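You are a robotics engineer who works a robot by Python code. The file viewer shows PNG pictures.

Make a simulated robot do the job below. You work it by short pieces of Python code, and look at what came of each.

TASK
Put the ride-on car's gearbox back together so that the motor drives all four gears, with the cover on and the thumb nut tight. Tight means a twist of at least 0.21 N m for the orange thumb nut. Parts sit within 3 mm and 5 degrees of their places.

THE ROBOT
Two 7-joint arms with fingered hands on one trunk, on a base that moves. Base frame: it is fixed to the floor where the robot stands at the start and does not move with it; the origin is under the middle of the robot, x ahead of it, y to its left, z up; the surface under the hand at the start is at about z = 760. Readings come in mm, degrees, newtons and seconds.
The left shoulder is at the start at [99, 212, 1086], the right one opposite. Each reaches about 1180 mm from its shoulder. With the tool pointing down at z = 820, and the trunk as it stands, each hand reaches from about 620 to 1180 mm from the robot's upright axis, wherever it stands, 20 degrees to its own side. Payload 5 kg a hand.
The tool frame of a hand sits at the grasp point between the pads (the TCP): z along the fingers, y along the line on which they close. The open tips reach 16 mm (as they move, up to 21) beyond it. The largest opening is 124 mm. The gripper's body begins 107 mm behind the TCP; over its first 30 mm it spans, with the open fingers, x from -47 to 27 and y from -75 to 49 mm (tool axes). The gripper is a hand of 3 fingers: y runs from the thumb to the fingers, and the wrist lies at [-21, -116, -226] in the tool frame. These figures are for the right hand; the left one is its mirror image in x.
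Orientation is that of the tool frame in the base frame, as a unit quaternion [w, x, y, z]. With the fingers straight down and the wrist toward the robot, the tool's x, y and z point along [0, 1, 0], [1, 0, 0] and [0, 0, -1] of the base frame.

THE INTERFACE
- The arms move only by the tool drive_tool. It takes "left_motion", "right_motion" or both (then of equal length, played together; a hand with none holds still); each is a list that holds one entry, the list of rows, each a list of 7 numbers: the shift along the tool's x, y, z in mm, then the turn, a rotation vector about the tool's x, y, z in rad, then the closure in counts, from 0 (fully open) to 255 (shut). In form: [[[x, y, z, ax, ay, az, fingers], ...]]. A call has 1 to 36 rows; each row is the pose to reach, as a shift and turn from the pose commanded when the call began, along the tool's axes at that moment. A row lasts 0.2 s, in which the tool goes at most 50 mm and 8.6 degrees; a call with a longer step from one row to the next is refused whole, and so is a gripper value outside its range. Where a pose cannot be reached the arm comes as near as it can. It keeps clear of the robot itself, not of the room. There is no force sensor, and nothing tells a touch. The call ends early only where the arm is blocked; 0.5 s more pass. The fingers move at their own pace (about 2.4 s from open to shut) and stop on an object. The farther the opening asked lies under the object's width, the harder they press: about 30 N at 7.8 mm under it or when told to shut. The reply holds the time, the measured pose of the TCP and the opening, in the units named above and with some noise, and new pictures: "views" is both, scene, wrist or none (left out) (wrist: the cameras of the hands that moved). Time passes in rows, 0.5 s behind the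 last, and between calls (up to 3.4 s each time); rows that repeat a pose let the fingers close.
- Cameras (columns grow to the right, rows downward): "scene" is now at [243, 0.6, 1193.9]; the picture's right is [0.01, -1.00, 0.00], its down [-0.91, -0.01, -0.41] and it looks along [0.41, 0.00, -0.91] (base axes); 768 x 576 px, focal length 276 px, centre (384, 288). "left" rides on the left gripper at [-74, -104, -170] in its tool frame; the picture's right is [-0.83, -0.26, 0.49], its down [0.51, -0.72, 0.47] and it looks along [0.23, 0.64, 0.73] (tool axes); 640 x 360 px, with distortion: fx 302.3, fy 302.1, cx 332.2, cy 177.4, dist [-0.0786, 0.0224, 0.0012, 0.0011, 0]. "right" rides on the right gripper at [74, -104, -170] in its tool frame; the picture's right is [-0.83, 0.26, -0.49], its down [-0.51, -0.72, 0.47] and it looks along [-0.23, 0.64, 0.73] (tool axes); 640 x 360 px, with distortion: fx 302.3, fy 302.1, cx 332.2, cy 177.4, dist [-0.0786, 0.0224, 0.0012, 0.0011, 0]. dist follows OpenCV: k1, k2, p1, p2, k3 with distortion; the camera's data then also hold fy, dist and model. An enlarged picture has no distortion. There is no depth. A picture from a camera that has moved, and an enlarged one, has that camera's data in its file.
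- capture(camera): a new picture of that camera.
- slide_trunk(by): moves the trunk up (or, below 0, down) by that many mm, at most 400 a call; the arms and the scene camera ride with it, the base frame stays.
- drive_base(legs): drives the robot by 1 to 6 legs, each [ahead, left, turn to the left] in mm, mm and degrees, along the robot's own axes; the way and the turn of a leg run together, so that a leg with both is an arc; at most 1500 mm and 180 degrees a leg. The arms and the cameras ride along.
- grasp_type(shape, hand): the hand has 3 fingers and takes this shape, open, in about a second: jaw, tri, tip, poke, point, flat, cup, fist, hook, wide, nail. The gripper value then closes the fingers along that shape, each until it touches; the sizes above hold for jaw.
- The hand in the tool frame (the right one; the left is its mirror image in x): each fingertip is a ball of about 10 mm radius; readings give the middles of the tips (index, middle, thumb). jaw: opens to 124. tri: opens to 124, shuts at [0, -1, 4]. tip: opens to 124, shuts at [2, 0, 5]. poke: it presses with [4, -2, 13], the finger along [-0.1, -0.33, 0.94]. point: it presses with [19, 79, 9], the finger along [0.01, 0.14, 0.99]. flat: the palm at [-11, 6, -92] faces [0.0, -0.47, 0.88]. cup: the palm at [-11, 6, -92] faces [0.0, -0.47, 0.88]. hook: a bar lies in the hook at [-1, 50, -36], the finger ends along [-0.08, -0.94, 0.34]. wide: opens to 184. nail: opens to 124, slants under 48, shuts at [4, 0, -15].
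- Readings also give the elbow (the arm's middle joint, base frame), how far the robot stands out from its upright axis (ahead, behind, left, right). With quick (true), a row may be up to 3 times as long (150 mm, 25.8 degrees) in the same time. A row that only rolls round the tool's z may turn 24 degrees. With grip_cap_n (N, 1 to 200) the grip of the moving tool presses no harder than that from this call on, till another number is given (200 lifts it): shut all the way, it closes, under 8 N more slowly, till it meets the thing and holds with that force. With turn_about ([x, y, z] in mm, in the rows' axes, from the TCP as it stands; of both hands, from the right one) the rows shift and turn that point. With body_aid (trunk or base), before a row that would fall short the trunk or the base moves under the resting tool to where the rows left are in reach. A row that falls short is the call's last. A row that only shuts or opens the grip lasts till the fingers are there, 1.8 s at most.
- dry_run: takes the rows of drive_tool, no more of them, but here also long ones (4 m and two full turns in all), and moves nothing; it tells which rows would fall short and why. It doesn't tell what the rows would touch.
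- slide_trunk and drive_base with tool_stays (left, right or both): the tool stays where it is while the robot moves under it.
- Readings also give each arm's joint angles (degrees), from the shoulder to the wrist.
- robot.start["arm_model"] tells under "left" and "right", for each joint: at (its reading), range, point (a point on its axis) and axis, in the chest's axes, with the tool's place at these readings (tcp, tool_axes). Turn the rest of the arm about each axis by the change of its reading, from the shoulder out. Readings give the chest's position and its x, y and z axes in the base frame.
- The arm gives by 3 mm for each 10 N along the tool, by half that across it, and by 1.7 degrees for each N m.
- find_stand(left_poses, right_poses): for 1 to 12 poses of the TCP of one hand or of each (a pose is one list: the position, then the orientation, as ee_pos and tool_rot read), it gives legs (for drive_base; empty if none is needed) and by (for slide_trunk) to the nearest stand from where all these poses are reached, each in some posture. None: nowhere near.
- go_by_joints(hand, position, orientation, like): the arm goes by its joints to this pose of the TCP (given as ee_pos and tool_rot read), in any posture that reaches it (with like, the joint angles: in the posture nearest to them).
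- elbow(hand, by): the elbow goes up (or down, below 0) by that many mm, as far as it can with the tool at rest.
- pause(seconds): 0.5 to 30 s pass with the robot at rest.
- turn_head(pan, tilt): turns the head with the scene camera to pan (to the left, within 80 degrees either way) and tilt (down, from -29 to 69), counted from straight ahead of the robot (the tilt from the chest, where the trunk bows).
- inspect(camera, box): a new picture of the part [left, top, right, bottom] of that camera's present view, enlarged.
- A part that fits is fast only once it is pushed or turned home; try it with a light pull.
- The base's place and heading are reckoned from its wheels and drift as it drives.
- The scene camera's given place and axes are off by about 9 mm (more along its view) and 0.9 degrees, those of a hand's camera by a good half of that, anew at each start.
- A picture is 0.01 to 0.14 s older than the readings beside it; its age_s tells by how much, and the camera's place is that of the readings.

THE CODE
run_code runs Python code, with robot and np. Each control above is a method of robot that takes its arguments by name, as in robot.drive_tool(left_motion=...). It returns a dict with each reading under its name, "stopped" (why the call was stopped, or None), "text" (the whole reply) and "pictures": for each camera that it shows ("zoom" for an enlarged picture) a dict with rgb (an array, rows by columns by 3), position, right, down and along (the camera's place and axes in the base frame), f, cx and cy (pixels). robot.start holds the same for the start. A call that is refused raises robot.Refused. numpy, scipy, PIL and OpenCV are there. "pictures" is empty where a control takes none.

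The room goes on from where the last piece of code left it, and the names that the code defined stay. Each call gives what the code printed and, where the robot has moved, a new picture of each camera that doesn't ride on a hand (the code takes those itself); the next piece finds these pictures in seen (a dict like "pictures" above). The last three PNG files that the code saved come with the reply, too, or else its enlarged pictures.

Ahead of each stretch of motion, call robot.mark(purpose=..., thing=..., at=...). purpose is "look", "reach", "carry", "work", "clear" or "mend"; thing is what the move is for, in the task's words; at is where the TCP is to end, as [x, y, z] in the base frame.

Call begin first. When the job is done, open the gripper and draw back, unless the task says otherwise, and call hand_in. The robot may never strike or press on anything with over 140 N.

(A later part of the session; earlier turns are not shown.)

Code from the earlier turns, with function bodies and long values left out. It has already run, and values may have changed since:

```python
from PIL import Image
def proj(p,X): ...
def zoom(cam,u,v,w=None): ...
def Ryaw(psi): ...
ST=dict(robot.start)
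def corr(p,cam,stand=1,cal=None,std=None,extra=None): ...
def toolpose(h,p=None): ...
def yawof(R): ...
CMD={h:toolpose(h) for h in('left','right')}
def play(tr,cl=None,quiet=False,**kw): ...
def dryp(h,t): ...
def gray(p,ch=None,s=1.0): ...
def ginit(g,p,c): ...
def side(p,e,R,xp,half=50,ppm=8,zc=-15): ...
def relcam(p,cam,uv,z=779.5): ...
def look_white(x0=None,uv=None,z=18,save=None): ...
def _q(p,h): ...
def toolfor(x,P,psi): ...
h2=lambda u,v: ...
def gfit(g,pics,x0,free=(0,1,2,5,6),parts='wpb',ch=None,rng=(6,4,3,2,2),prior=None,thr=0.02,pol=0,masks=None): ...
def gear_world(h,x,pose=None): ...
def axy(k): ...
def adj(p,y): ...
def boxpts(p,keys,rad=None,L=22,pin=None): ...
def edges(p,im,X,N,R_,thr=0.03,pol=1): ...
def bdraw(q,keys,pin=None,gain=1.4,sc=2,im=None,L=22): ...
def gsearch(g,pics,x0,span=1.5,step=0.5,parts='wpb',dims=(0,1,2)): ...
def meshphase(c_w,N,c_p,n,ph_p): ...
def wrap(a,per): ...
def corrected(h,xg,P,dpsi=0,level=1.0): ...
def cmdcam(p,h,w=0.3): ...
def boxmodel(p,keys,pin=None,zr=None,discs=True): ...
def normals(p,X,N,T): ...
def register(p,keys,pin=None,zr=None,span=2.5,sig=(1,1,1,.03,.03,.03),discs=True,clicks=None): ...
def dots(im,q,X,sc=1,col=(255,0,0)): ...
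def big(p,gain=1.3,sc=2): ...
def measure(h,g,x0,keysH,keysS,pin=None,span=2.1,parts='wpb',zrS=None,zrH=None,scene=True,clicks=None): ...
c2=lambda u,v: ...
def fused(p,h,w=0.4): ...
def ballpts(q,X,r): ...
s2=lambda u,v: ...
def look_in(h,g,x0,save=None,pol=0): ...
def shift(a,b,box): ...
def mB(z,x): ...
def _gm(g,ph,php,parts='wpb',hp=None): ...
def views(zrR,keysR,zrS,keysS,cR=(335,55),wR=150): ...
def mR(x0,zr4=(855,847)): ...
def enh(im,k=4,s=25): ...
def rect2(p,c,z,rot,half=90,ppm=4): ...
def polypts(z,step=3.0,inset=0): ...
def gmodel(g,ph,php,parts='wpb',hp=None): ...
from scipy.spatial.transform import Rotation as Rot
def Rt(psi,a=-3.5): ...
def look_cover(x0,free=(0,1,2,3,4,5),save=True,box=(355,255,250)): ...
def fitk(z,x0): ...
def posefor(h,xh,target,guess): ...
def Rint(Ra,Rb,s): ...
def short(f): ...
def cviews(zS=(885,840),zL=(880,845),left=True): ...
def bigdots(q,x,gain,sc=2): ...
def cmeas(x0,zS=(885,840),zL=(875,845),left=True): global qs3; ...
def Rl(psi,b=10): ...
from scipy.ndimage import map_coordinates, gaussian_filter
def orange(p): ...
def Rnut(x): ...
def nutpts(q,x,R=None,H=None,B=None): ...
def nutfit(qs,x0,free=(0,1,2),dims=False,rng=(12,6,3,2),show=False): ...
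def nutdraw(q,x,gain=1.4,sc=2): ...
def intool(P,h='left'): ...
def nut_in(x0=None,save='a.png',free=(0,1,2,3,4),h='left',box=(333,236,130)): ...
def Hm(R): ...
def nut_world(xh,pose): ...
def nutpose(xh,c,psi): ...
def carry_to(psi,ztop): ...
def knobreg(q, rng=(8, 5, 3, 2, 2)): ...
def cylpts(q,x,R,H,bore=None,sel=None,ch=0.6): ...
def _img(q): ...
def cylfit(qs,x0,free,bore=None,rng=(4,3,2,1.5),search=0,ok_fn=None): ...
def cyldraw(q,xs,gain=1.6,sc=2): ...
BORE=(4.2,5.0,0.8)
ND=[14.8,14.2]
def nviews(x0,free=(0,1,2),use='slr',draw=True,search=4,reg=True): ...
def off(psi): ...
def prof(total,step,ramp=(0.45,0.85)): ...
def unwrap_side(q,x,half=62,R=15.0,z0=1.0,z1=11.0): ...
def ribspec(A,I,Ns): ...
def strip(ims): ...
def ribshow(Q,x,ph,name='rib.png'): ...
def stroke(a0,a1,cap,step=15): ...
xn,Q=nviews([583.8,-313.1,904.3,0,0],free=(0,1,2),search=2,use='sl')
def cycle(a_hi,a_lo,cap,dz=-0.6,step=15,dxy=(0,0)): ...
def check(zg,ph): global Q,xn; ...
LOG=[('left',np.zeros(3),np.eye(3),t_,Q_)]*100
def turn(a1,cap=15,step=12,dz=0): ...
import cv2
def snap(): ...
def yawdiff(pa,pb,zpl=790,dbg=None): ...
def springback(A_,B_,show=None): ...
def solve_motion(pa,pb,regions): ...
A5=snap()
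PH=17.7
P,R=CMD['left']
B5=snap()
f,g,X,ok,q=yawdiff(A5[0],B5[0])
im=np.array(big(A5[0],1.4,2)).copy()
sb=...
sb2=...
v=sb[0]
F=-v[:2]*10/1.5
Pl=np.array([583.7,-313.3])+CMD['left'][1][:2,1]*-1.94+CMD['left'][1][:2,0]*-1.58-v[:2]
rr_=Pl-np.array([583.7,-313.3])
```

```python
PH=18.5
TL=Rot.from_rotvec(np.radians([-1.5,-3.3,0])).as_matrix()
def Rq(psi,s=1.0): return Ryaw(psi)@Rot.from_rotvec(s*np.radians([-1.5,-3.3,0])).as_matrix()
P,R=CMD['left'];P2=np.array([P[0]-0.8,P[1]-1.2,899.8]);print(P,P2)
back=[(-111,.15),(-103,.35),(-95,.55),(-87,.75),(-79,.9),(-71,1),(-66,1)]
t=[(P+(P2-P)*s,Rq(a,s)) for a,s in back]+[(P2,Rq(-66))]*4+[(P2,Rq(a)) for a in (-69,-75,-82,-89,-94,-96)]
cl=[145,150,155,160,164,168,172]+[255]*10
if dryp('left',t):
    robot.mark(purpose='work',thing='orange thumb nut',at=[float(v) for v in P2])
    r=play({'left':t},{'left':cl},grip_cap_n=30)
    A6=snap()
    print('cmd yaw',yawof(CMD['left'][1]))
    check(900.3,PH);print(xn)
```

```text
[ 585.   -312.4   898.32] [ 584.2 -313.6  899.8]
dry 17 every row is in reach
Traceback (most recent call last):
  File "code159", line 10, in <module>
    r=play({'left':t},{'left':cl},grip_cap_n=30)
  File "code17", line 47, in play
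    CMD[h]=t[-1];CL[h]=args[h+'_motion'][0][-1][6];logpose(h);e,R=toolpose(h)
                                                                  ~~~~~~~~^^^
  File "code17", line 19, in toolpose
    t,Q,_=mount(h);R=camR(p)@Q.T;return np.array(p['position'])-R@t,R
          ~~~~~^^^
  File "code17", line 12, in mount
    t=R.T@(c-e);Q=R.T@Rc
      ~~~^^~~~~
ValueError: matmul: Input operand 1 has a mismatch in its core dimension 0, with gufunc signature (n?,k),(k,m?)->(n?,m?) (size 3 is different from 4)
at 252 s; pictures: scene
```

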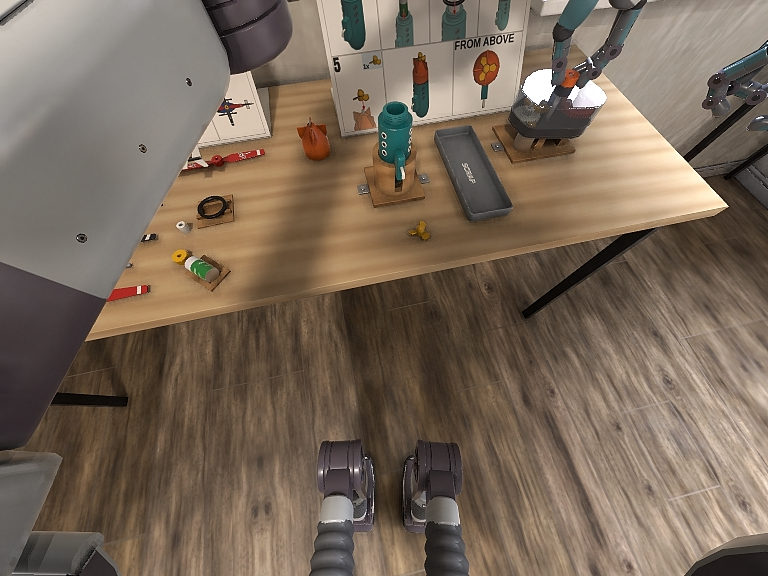

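```python
def Rtl(psi,s=1.0): return Ryaw(psi)@Rot.from_rotvec(s*np.radians([-1.5,-3.3,0])).as_matrix()
def Rq(q): return Rot.from_quat([q[1],q[2],q[3],q[0]]).as_matrix()
LOG=LOG[:100]
e,R=toolpose('left');print(e,e-CMD['left'][0],'lag',np.degrees(Rot.from_matrix(R@CMD['left'][1].T).as_rotvec()),ST['stopped'],ST['left_finger_gap'],ST['left_fingertips'])
A6=snap()
check(900.3,PH);print(xn)
zs=zoom('scene',566,82,46);Image.fromarray(np.array(big(zs,2.2,1))).save('ns.png')
```

```text
[ 587.75 -312.59  899.99] [3.55 1.01 0.19] lag [-0.35 -0.1   0.52] None 16.1 [[-11.2, 19.0, 6.2], [14.3, 13.8, 4.0], [-8.6, -21.6, 3.1]]
s reg [ 0.2  -0.12  0.  ] (55, 65, 0.39)
l reg [-0.88  1.49  0.  ] (29, 34, 0.19)
level [ 584.11 -313.45  900.24    0.      0.     14.8    14.2 ] (169, 185, 0.48)
  s (array([ 584.13, -313.41,  900.24,    0.  ,    0.  ,   14.8 ,   14.2 ]), (86, 99, 0.4))
  l (array([ 584.09, -313.48,  900.24,    0.  ,    0.  ,   14.8 ,   14.2 ]), (79, 86, 0.27))
in hand [ 1.42 -0.5  -0.8   0.    0.   14.8  14.2 ] (64, 78, 0.34)
[ 584.11 -313.45  900.24    0.      0.     14.8    14.2 ]
at 252 s; pictures: nl.png, rib.png, ns.png
```

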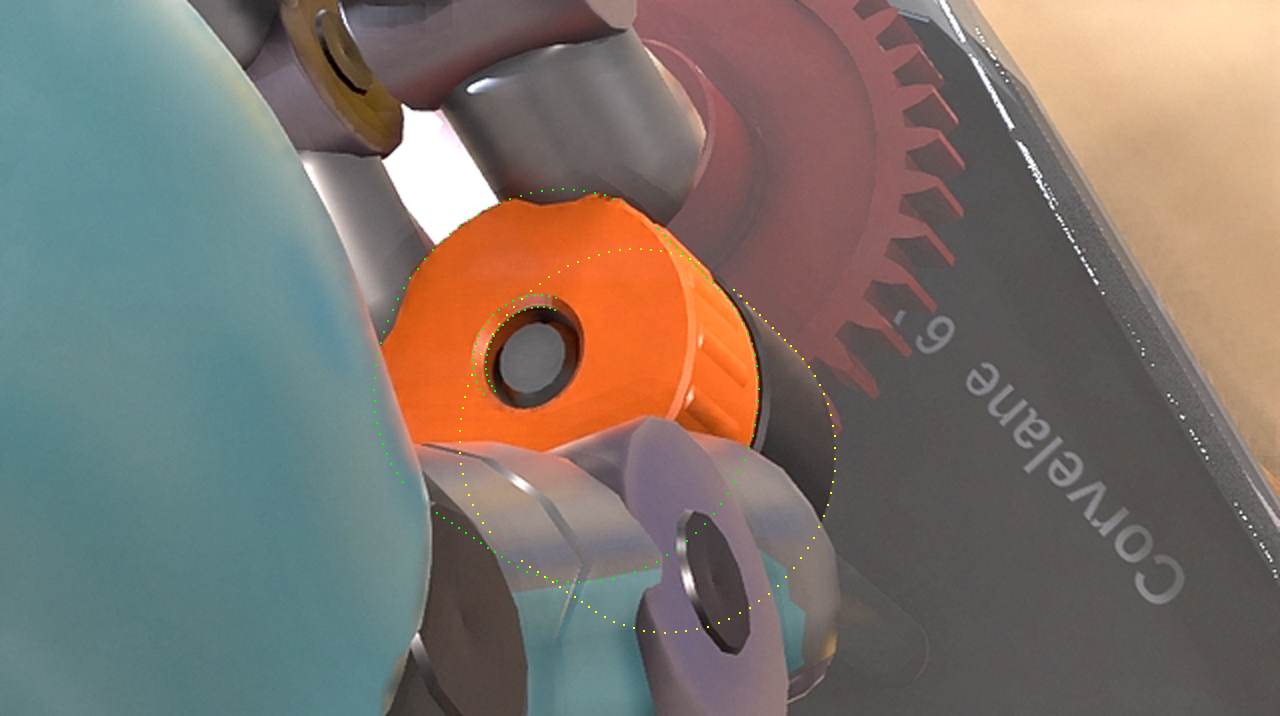

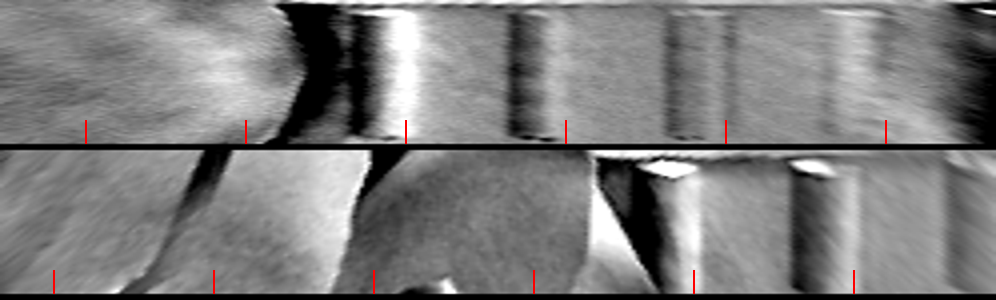

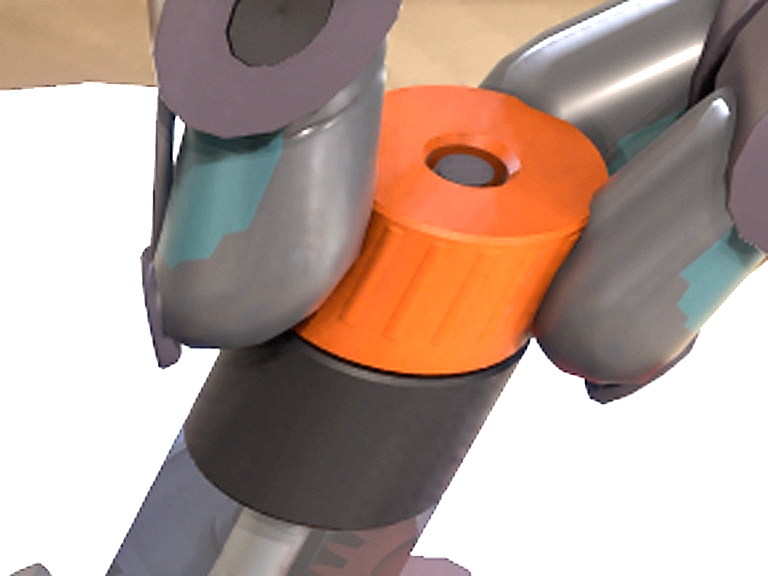

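```python
PH=15.3
P,R=CMD['left']
r=play({'left':[(P,Rtl(a)) for a in (-99,-103,-106)]},{'left':255},grip_cap_n=30)
e,R=toolpose('left');print('lag',np.degrees(Rot.from_matrix(R@CMD['left'][1].T).as_rotvec()))
A7=snap()
check(900.3,PH);rb1=np.array(Image.open('rib.png'))
zs=zoom('scene',566,82,46);Image.fromarray(np.array(big(zs,2.2,1))).save('ns.png')
```

```text
left t 252.5 rows 3 at [ 585.85 -312.43  898.99] err [ 1.65  1.17 -0.81] yaw -105.97 tilt [-3.72 -0.61] gap 11.6 cl 255.0 
   tips [[-13.6, 13.2, 5.0], [13.9, 10.9, 3.1], [0.6, -17.5, 2.6]] q [126.7, -6.6, -84.6, 46.1, 120.1, -74.0, -56.1] chest [-131.5, 1.0, 1095.8]
lag [-0.07  0.13 -0.02]
s reg [ 0.07 -0.07  0.  ] (51, 69, 0.57)
l reg [-0.3  0.7  0. ] (41, 46, 0.18)
level [ 583.91 -313.4   900.32    0.      0.     14.8    14.2 ] (136, 155, 0.53)
  s (array([ 583.91, -313.41,  900.32,    0.  ,    0.  ,   14.8 ,   14.2 ]), (67, 76, 0.56))
  l (array([ 583.9 , -313.4 ,  900.32,    0.  ,    0.  ,   14.8 ,   14.2 ]), (70, 80, 0.54))
in hand [ 2.36  1.47 -2.48  0.    0.   14.8  14.2 ] (67, 77, 0.44)
at 253 s; pictures: scene, nl.png, rib.png, ns.png
```

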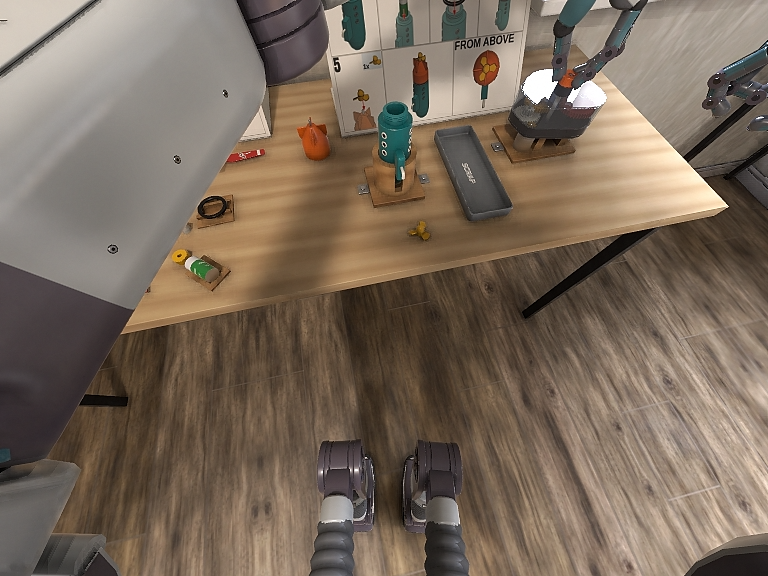

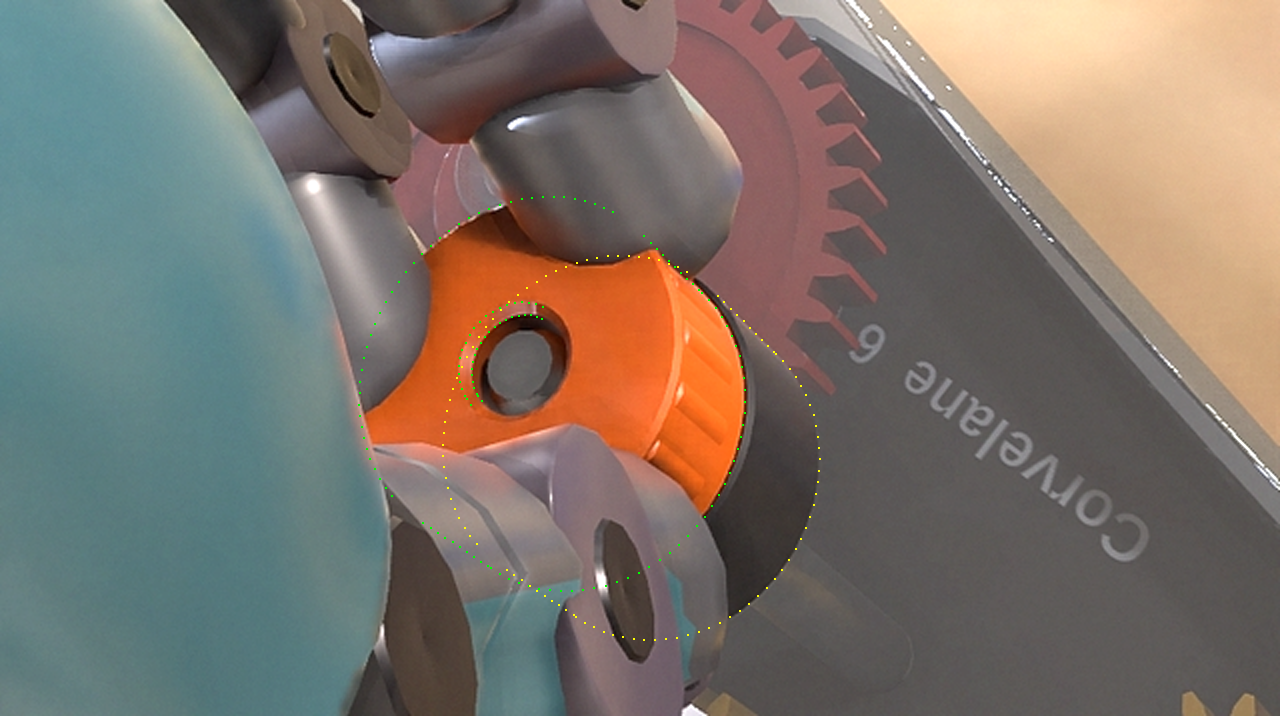

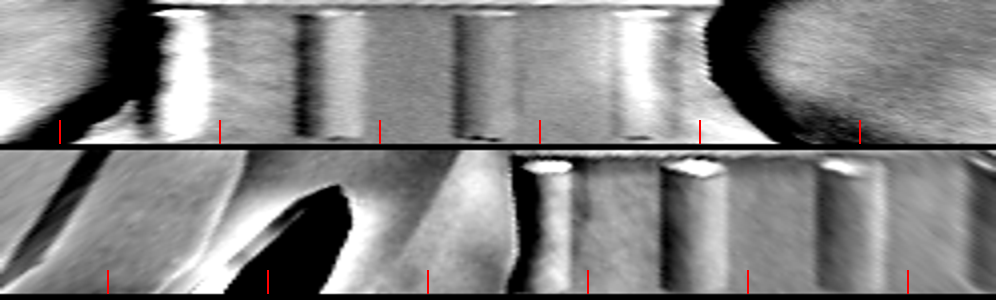

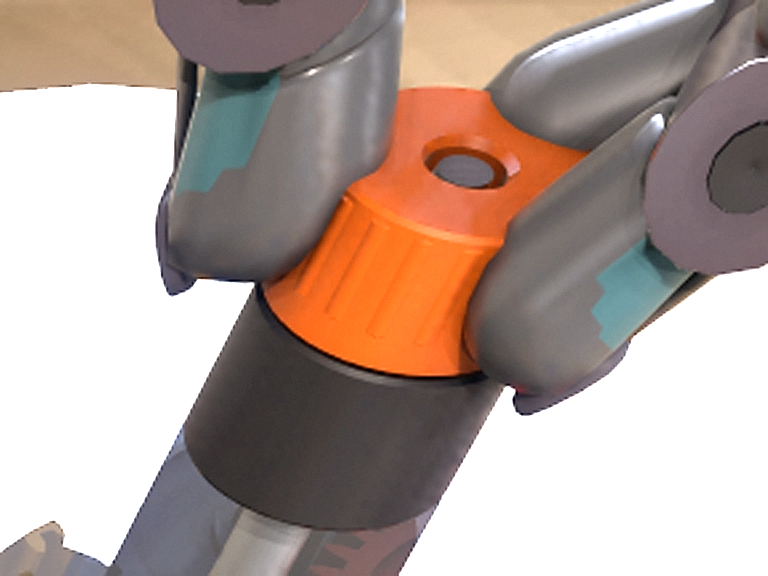

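```python
def topface(z,guess=None):
    q=corr(z,'left')
    # locate nut in this picture from its own camera data
    xk,i_=cylfit([q],[583.8,-313.3,900.3,0,0]+ND,(0,1),BORE,search=5.2)
    return q,xk,i_
tiles=[]
names=['A_l','B_l','A2','A3','A4','A5','B5','A6','A7']
TF={}
for n in names:
    q,xk,i_=topface(globals()[n][2]);print(n,xk[:3],i_)
    s=np.arange(-15,15.01,0.1);XX,YY=np.meshgrid(s,s)
    P=np.c_[xk[0]-YY.ravel(),xk[1]-XX.ravel(),np.full(XX.size,900.3)]
    uv=proj(q,P)
    I=np.stack([map_coordinates(q['rgb'][...,k].astype(float),[uv[:,1],uv[:,0]],order=1,mode='nearest') for k in range(3)],-1).reshape(*XX.shape,3)
    rr=np.hypot(XX,YY);m=((I[...,0]-I[...,1])/(I[...,0]+I[...,1]+6)>0.28)&(rr>5.4)&(rr<13.8)
    import scipy.ndimage as ndi
    m=ndi.binary_erosion(m,iterations=4)
    g=np.log(I.sum(2)+10)
    sm=lambda a,s_:gaussian_filter(a*m,s_)/np.maximum(gaussian_filter(m*1.0,s_),1e-3)
    hp=(sm(g,3)-sm(g,18))*m;TF[n]=(hp,m)
    tiles.append(np.clip(128+9000*hp,0,255))
im=np.vstack([np.hstack(tiles[i:i+3]) for i in (0,3,6)]).astype(np.uint8);Image.fromarray(im).save('a.png')
```

```text
A_l [ 585.93 -314.2   900.3 ] (71, 80, 0.34)
B_l [ 586.46 -311.98  900.3 ] (110, 123, 0.41)
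A2 [ 585.43 -312.87  900.3 ] (77, 83, 0.26)
A3 [ 585.94 -312.    900.3 ] (72, 81, 0.3)
A4 [ 586.28 -312.23  900.3 ] (72, 86, 0.32)
A5 [ 585.2 -313.4  900.3] (80, 85, 0.3)
B5 [ 585.45 -312.54  900.3 ] (100, 118, 0.48)
A6 [ 586.42 -313.55  900.3 ] (83, 84, 0.25)
A7 [ 585.6  -312.66  900.3 ] (64, 78, 0.53)
at 253 s; pictures: a.png
```

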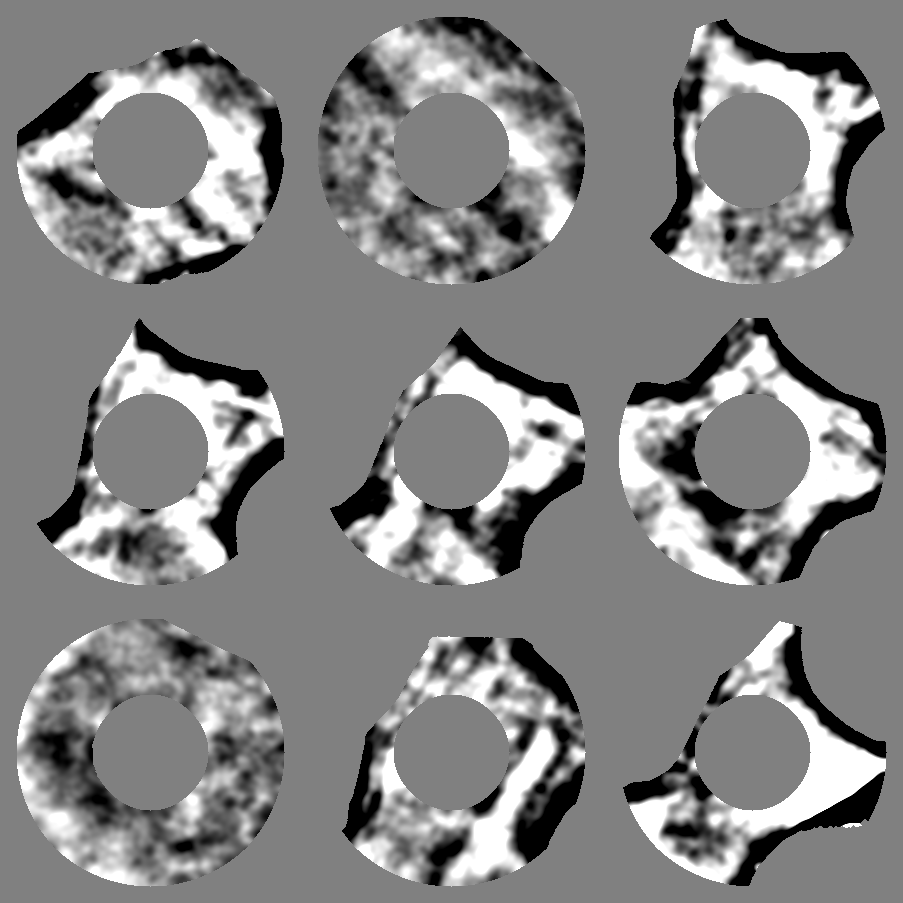

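```python
PH=8.6
P,R=CMD['left']
r=play({'left':[(P,Rtl(a)) for a in (-109,-113,-117,-119)]},{'left':255})
e,R=toolpose('left');print('lag',np.degrees(Rot.from_matrix(R@CMD['left'][1].T).as_rotvec()))
A8=snap()
check(900.3,PH)
zs=zoom('scene',566,82,46);Image.fromarray(np.array(big(zs,2.2,1))).save('ns.png')
```

```text
left t 253.8 rows 4 at [ 586.79 -312.02  900.69] err [2.59 1.58 0.89] yaw -119.04 tilt [-3.52  0.31] gap 8.1 cl 255.0 
   tips [[-14.5, 13.9, 5.1], [11.5, 12.0, 4.2], [-3.1, -17.6, 3.5]] q [127.2, -13.3, -83.8, 32.8, 123.1, -85.3, -72.4] chest [-131.1, 1.1, 1095.3]
lag [ 0.02 -0.09 -0.09]
s reg [-0.16 -0.03  0.  ] (56, 64, 0.49)
l reg [-0.41  0.28  0.  ] (42, 50, 0.25)
level [ 583.61 -313.35  900.3     0.      0.     14.8    14.2 ] (125, 144, 0.36)
  s (array([ 583.64, -313.31,  900.3 ,    0.  ,    0.  ,   14.8 ,   14.2 ]), (61, 69, 0.35))
  l (array([ 583.6, -313.4,  900.3,    0. ,    0. ,   14.8,   14.2]), (74, 76, 0.46))
in hand [ 2.15  0.8  -2.59  0.    0.   14.8  14.2 ] (56, 69, 0.51)
at 254 s; pictures: scene, nl.png, rib.png, ns.png
```

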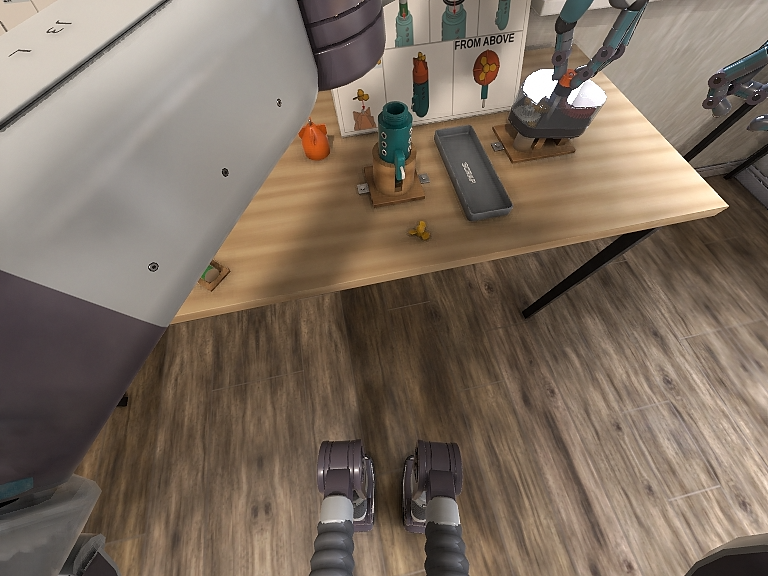

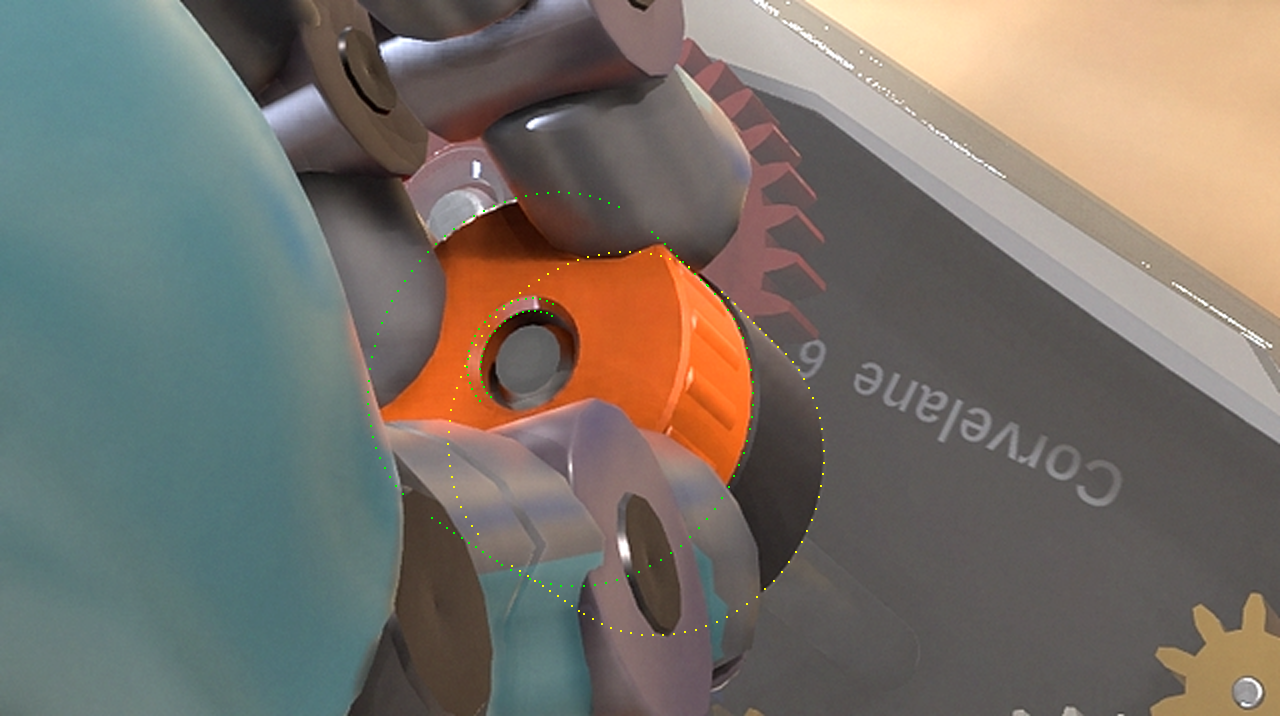

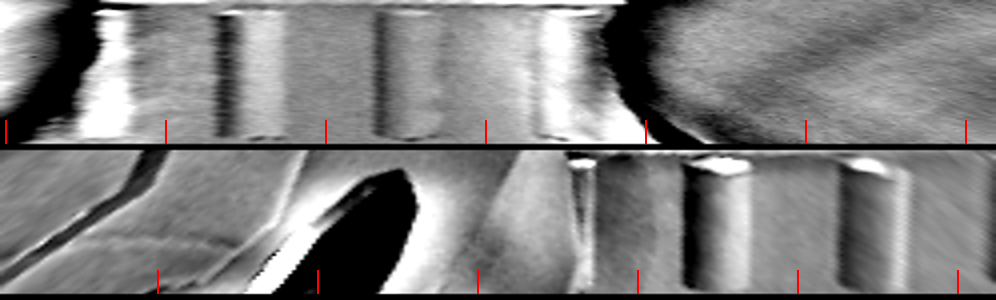

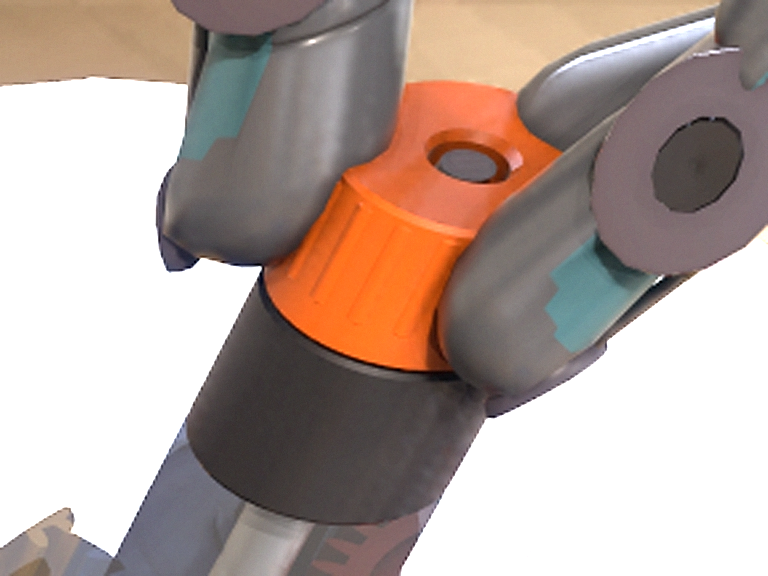

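```python
PH=18.9
P,R=CMD['left']
t=[(P,Rtl(a)) for a in (-122,-126,-129,-131)]
if dryp('left',t):
    robot.mark(purpose='work',thing='orange thumb nut',at=[float(v) for v in P])
    r=play({'left':t},{'left':255})
    e,R=toolpose('left');print('lag',np.degrees(Rot.from_matrix(R@CMD['left'][1].T).as_rotvec()))
    A9=snap()
    check(900.3,PH)
    zs=zoom('scene',566,82,46);Image.fromarray(np.array(big(zs,2.2,1))).save('ns.png')
```

```text
dry 4 every row is in reach
left t 255.0 rows 4 at [ 583.7  -308.59  904.95] err [-0.5   5.01  5.15] yaw -129.52 tilt [-3.09  1.28] gap 4.9 cl 255.0 
   tips [[-13.4, 5.2, 3.8], [13.8, 16.0, 6.9], [-8.9, -9.8, 2.1]] q [128.5, -23.4, -85.2, 12.9, 124.7, -97.0, -88.9] chest [-133.9, 2.5, 1095.7]
lag [ 0.33 -0.41  1.43]
s reg [-0.43  0.61  0.  ] (51, 57, 0.38)
l reg [3.71 4.45 0.  ] (14, 18, 0.42)
level [ 583.83 -313.14  900.81    0.      0.     14.8    14.2 ] (65, 73, 0.34)
  s (array([ 583.84, -313.12,  900.81,    0.  ,    0.  ,   14.8 ,   14.2 ]), (42, 47, 0.17))
  l (array([ 583.93, -313.33,  900.81,    0.  ,    0.  ,   14.8 ,   14.2 ]), (20, 27, 0.41))
in hand [-2.49  1.75  2.11  0.    0.   14.8  14.2 ] (24, 27, 0.36)
at 255 s; pictures: scene, nl.png, rib.png, ns.png
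```

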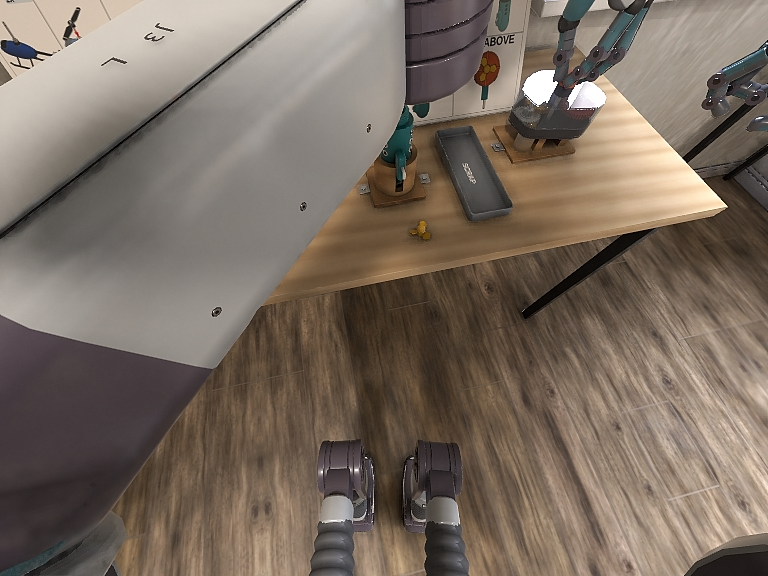

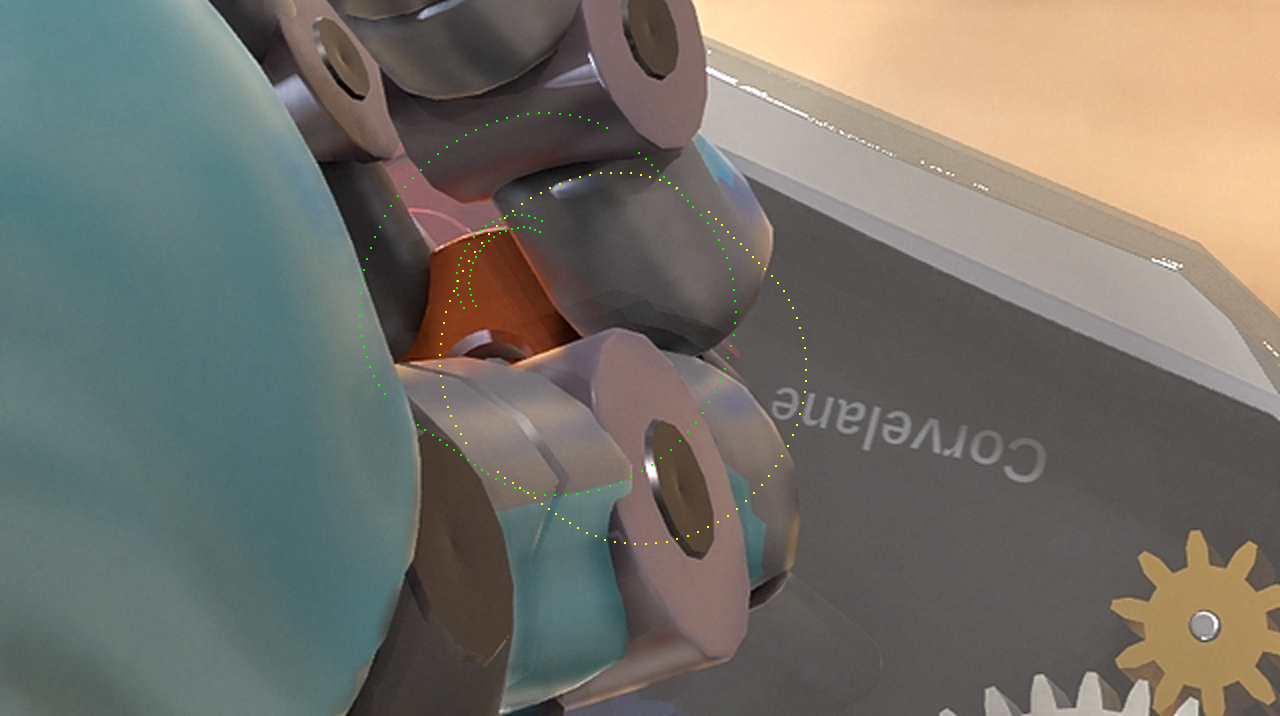

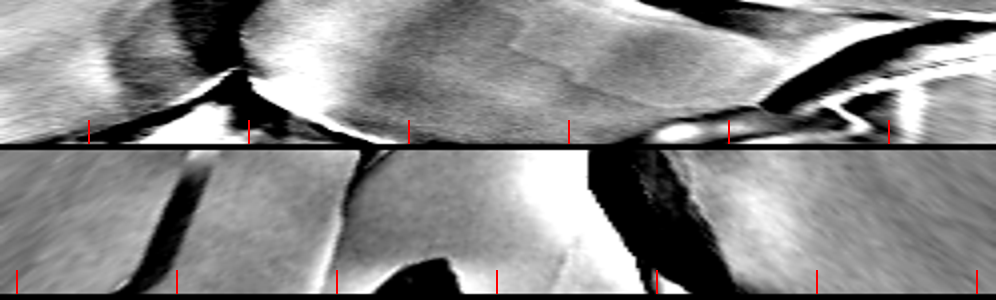

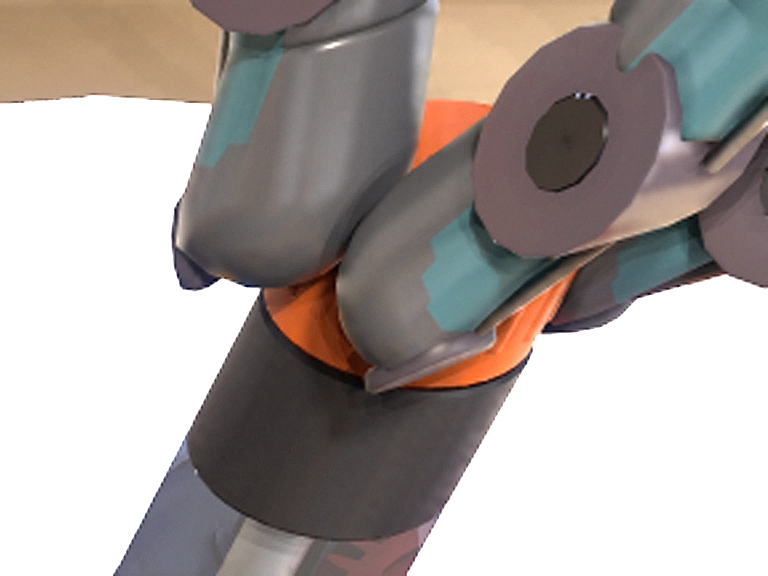

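```python
P,R=CMD['left']
P2=np.array([584.2,-313.4,899.3])
robot.mark(purpose='mend',thing='orange thumb nut',at=[float(v) for v in P2])
t=[(P,R),(P,R)]+[(P+(P2-P)*s,Rtl(a,1-s)) for a,s in ((-127,.2),(-119,.5),(-111,.8),(-103,1))]+[(P2,Ryaw(a)) for a in (-88,-70,-55,-48)]
r=play({'left':t},{'left':[140]*6+[148,154,160,164]})
B9=snap()
xn,Q=nviews([583.8,-313.2,900.4,0,0],free=(0,1,2,3,4),search=2,use='slr')
ribshow(Q,xn,PH)
zr=zoom('right',342,40,108);Image.fromarray(np.array(big(zr,1.8,2))).save('nr.png')
Image.open('nl.png').save('nl2.png')
```

```text
left t 259.1 rows 10 at [ 584.66 -312.92  899.86] err [0.46 0.48 0.56] yaw -46.43 tilt [ 0.1  -0.09] gap 41.8 cl 164.0 
   tips [[-13.0, 30.6, 4.7], [12.1, 30.5, 5.1], [-0.2, -28.2, 2.6]] q [151.4, -2.7, -119.8, 77.1, 102.6, -35.2, 33.5] chest [-131.5, 0.9, 1091.4]
s reg [-0.29 -0.04  0.  ] (54, 61, 0.31)
l reg [-2.4  -0.82  0.  ] (49, 50, 0.23)
r reg [-1.32 -0.9   0.  ] (74, 79, 0.25)
level [ 583.94 -313.19  900.28    0.      0.     14.8    14.2 ] (249, 279, 0.41)
tilt  [ 584.14 -313.07  900.37   -0.27    1.73   14.8    14.2 ] (278, 304, 0.45)
  s (array([ 584.24, -313.05,  900.37,   -0.27,    1.73,   14.8 ,   14.2 ]), (58, 65, 0.48))
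  l (array([ 584.13, -313.09,  900.37,   -0.27,    1.73,   14.8 ,   14.2 ]), (116, 121, 0.27))
  r (array([ 584.03, -313.09,  900.37,   -0.27,    1.73,   14.8 ,   14.2 ]), (97, 122, 0.42))
at 259 s; pictures: scene, rib.png, nr.png, nl2.png
```

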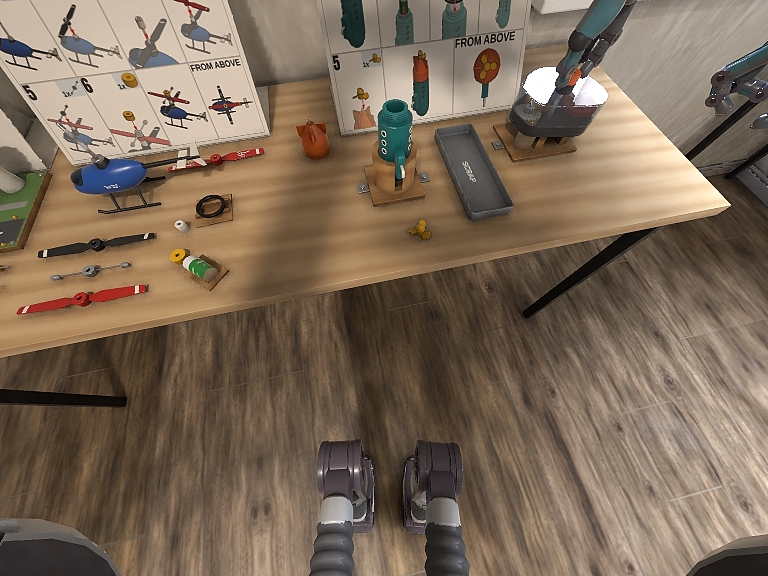

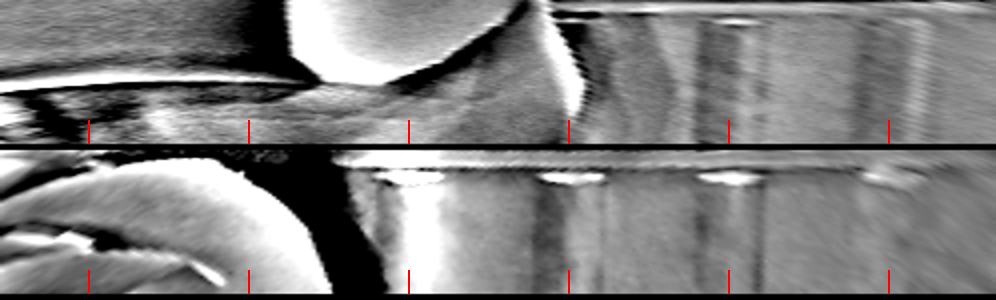

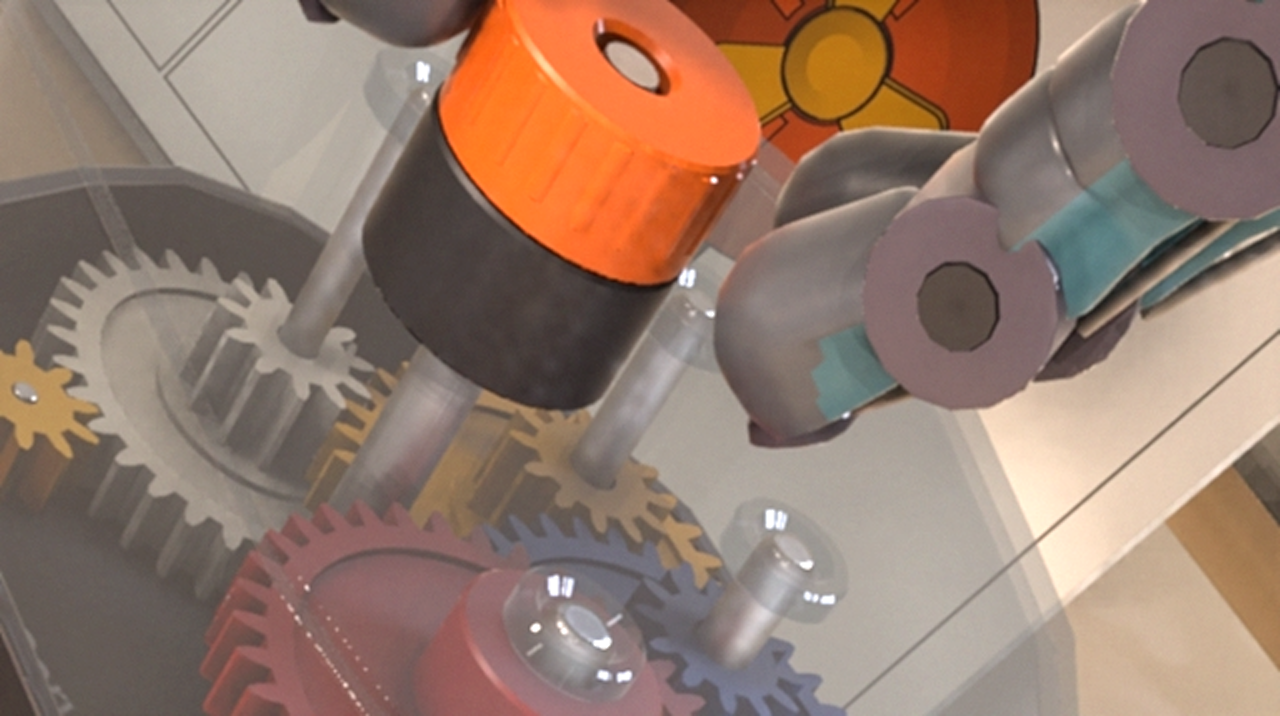

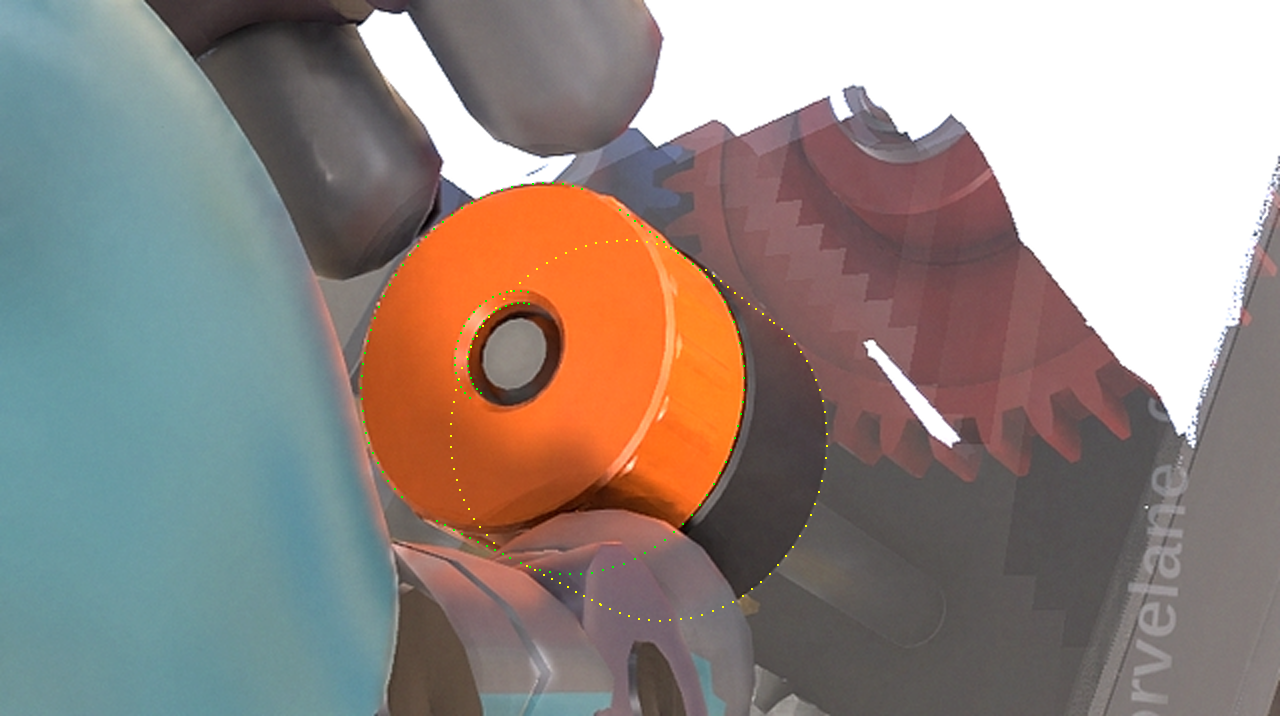

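```python
x_,i_=cylfit([_q(zoom('left',345,245,130),'left')],[1.2,0.3,1.0,0,0]+ND,(0,1,2),BORE,search=2.4);print('in hand',x_,i_)
print(yawof(Rq(ST['left_tool_rot'])),yawof(toolpose('left')[1]))
CMD['left']=(CMD['left'][0],Ryaw(-46.45))
P,R=CMD['left'];P2=P+[0,0,-0.5]
PH=19.0
t=[(P2,Ryaw(-46.45))]*5+[(P2,Ryaw(a)) for a in (-49,-54,-59,-61.45)]
robot.mark(purpose='work',thing='orange thumb nut',at=[float(v) for v in P2])
r=play({'left':t},{'left':[172]+[255]*8},grip_cap_n=20)
def lag():
    e,R=toolpose('left');return np.round(np.degrees(Rot.from_matrix(R@CMD['left'][1].T).as_rotvec()),2)
print('lag',lag())
C1=snap()
check(900.3,PH)
```

```text
in hand [ 1.97  0.11  0.41  0.    0.   14.8  14.2 ] (105, 118, 0.27)
-46.46099662810199 -46.4329001873985
left t 262.6 rows 9 at [ 585.07 -310.22  899.97] err [0.87 3.18 1.17] yaw -61.42 tilt [-0.07 -0.02] gap 16.5 cl 255.0 
   tips [[-12.8, 16.6, 5.6], [13.0, 11.9, 2.4], [0.2, -17.1, 1.5]] q [141.5, 1.5, -106.8, 73.2, 104.0, -42.6, 8.9] chest [-130.4, 2.2, 1092.0]
lag [-0.02  0.07  0.03]
s reg [-0.06  0.15  0.  ] (49, 65, 0.27)
l reg [-0.17  1.97  0.  ] (37, 38, 0.21)
level [ 583.79 -313.07  900.3     0.      0.     14.8    14.2 ] (138, 160, 0.47)
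  s (array([ 583.77, -313.12,  900.3 ,    0.  ,    0.  ,   14.8 ,   14.2 ]), (62, 74, 0.41))
  l (array([ 583.79, -313.04,  900.3 ,    0.  ,    0.  ,   14.8 ,   14.2 ]), (73, 89, 0.51))
in hand [ 2.99 -1.01 -0.36  0.    0.   14.8  14.2 ] (86, 96, 0.26)
at 263 s; pictures: scene, ns.png, nl.png, rib.png
```

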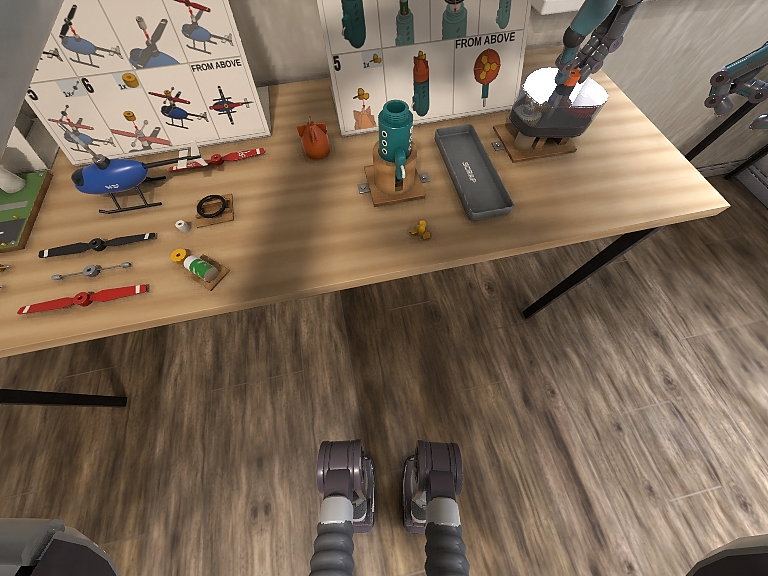

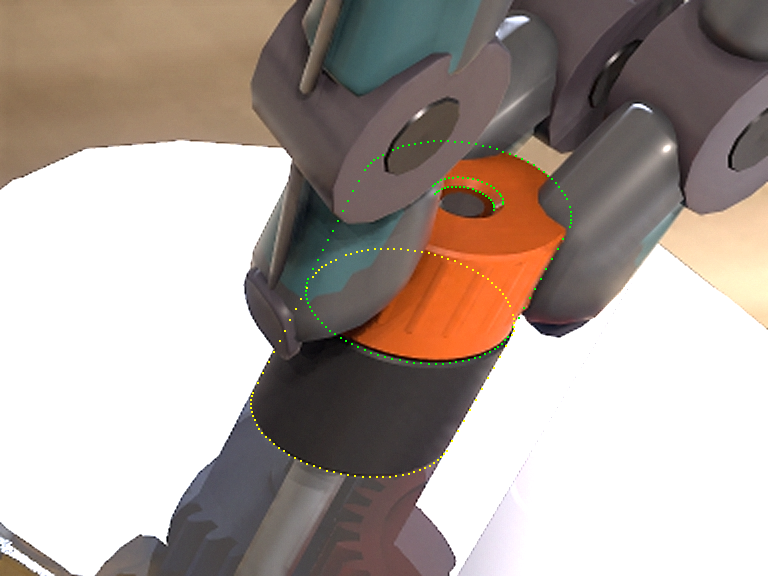

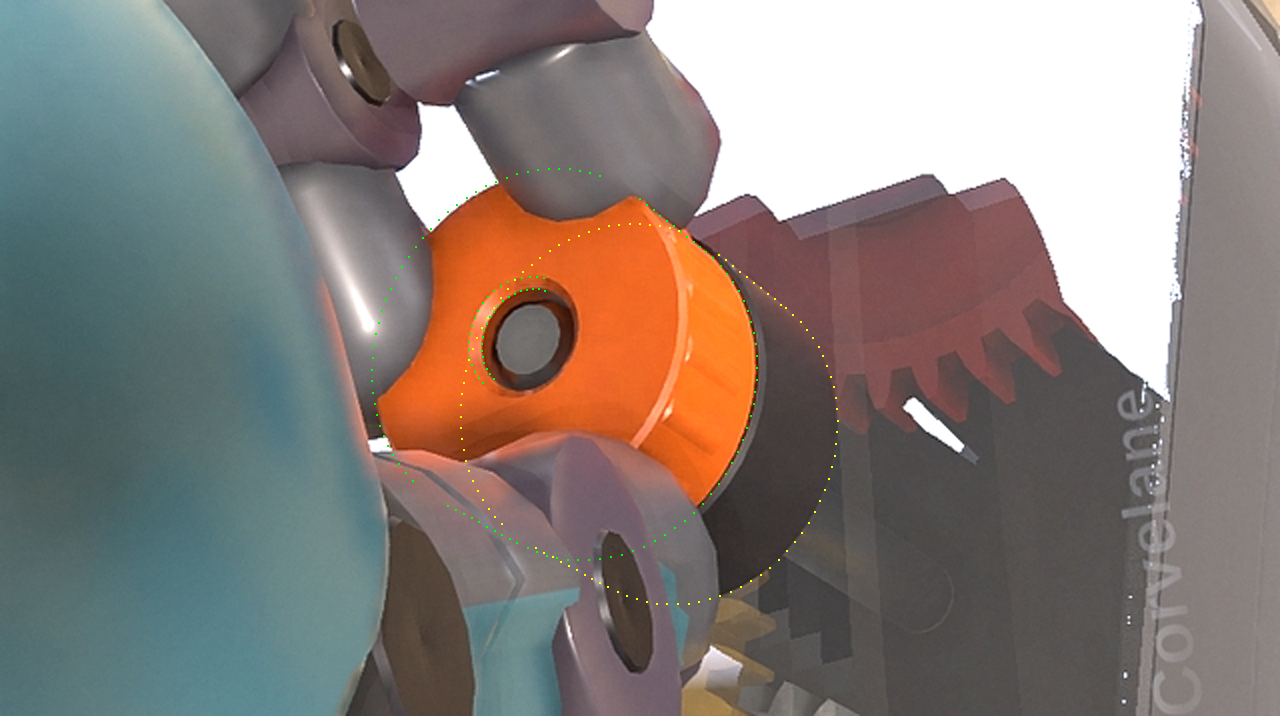

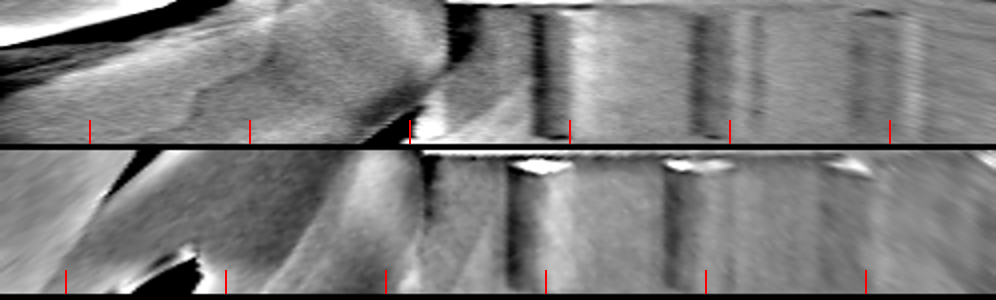

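```python
P,R=CMD['left']
r=play({'left':[(P,Ryaw(a)) for a in (-64.5,-70,-74.5,-76.5)]},{'left':255})
print('lag',lag())
C2=snap()
check(900.3,PH)
```

```text
left t 263.9 rows 4 at [ 589.16 -309.82  900.66] err [4.96 3.58 1.86] yaw -76.35 tilt [ 0.19 -0.3 ] gap 9.9 cl 255.0 
   tips [[-14.0, 17.0, 5.3], [13.6, 5.3, 0.8], [6.1, -14.2, 1.1]] q [135.6, 1.4, -99.1, 67.2, 111.2, -49.1, -15.6] chest [-130.5, 1.2, 1093.0]
lag [-0.3  -0.19  0.15]
s reg [-0.22  0.08  0.  ] (58, 75, 0.41)
l reg [1.31 1.39 0.  ] (47, 48, 0.24)
level [ 583.7  -313.18  900.37    0.      0.     14.8    14.2 ] (137, 167, 0.55)
  s (array([ 583.76, -313.13,  900.37,    0.  ,    0.  ,   14.8 ,   14.2 ]), (71, 83, 0.56))
  l (array([ 583.68, -313.31,  900.37,    0.  ,    0.  ,   14.8 ,   14.2 ]), (75, 82, 0.39))
in hand [-0.48  1.65  1.72  0.    0.   14.8  14.2 ] (25, 30, 0.38)
at 264 s; pictures: scene, ns.png, nl.png, rib.png
```

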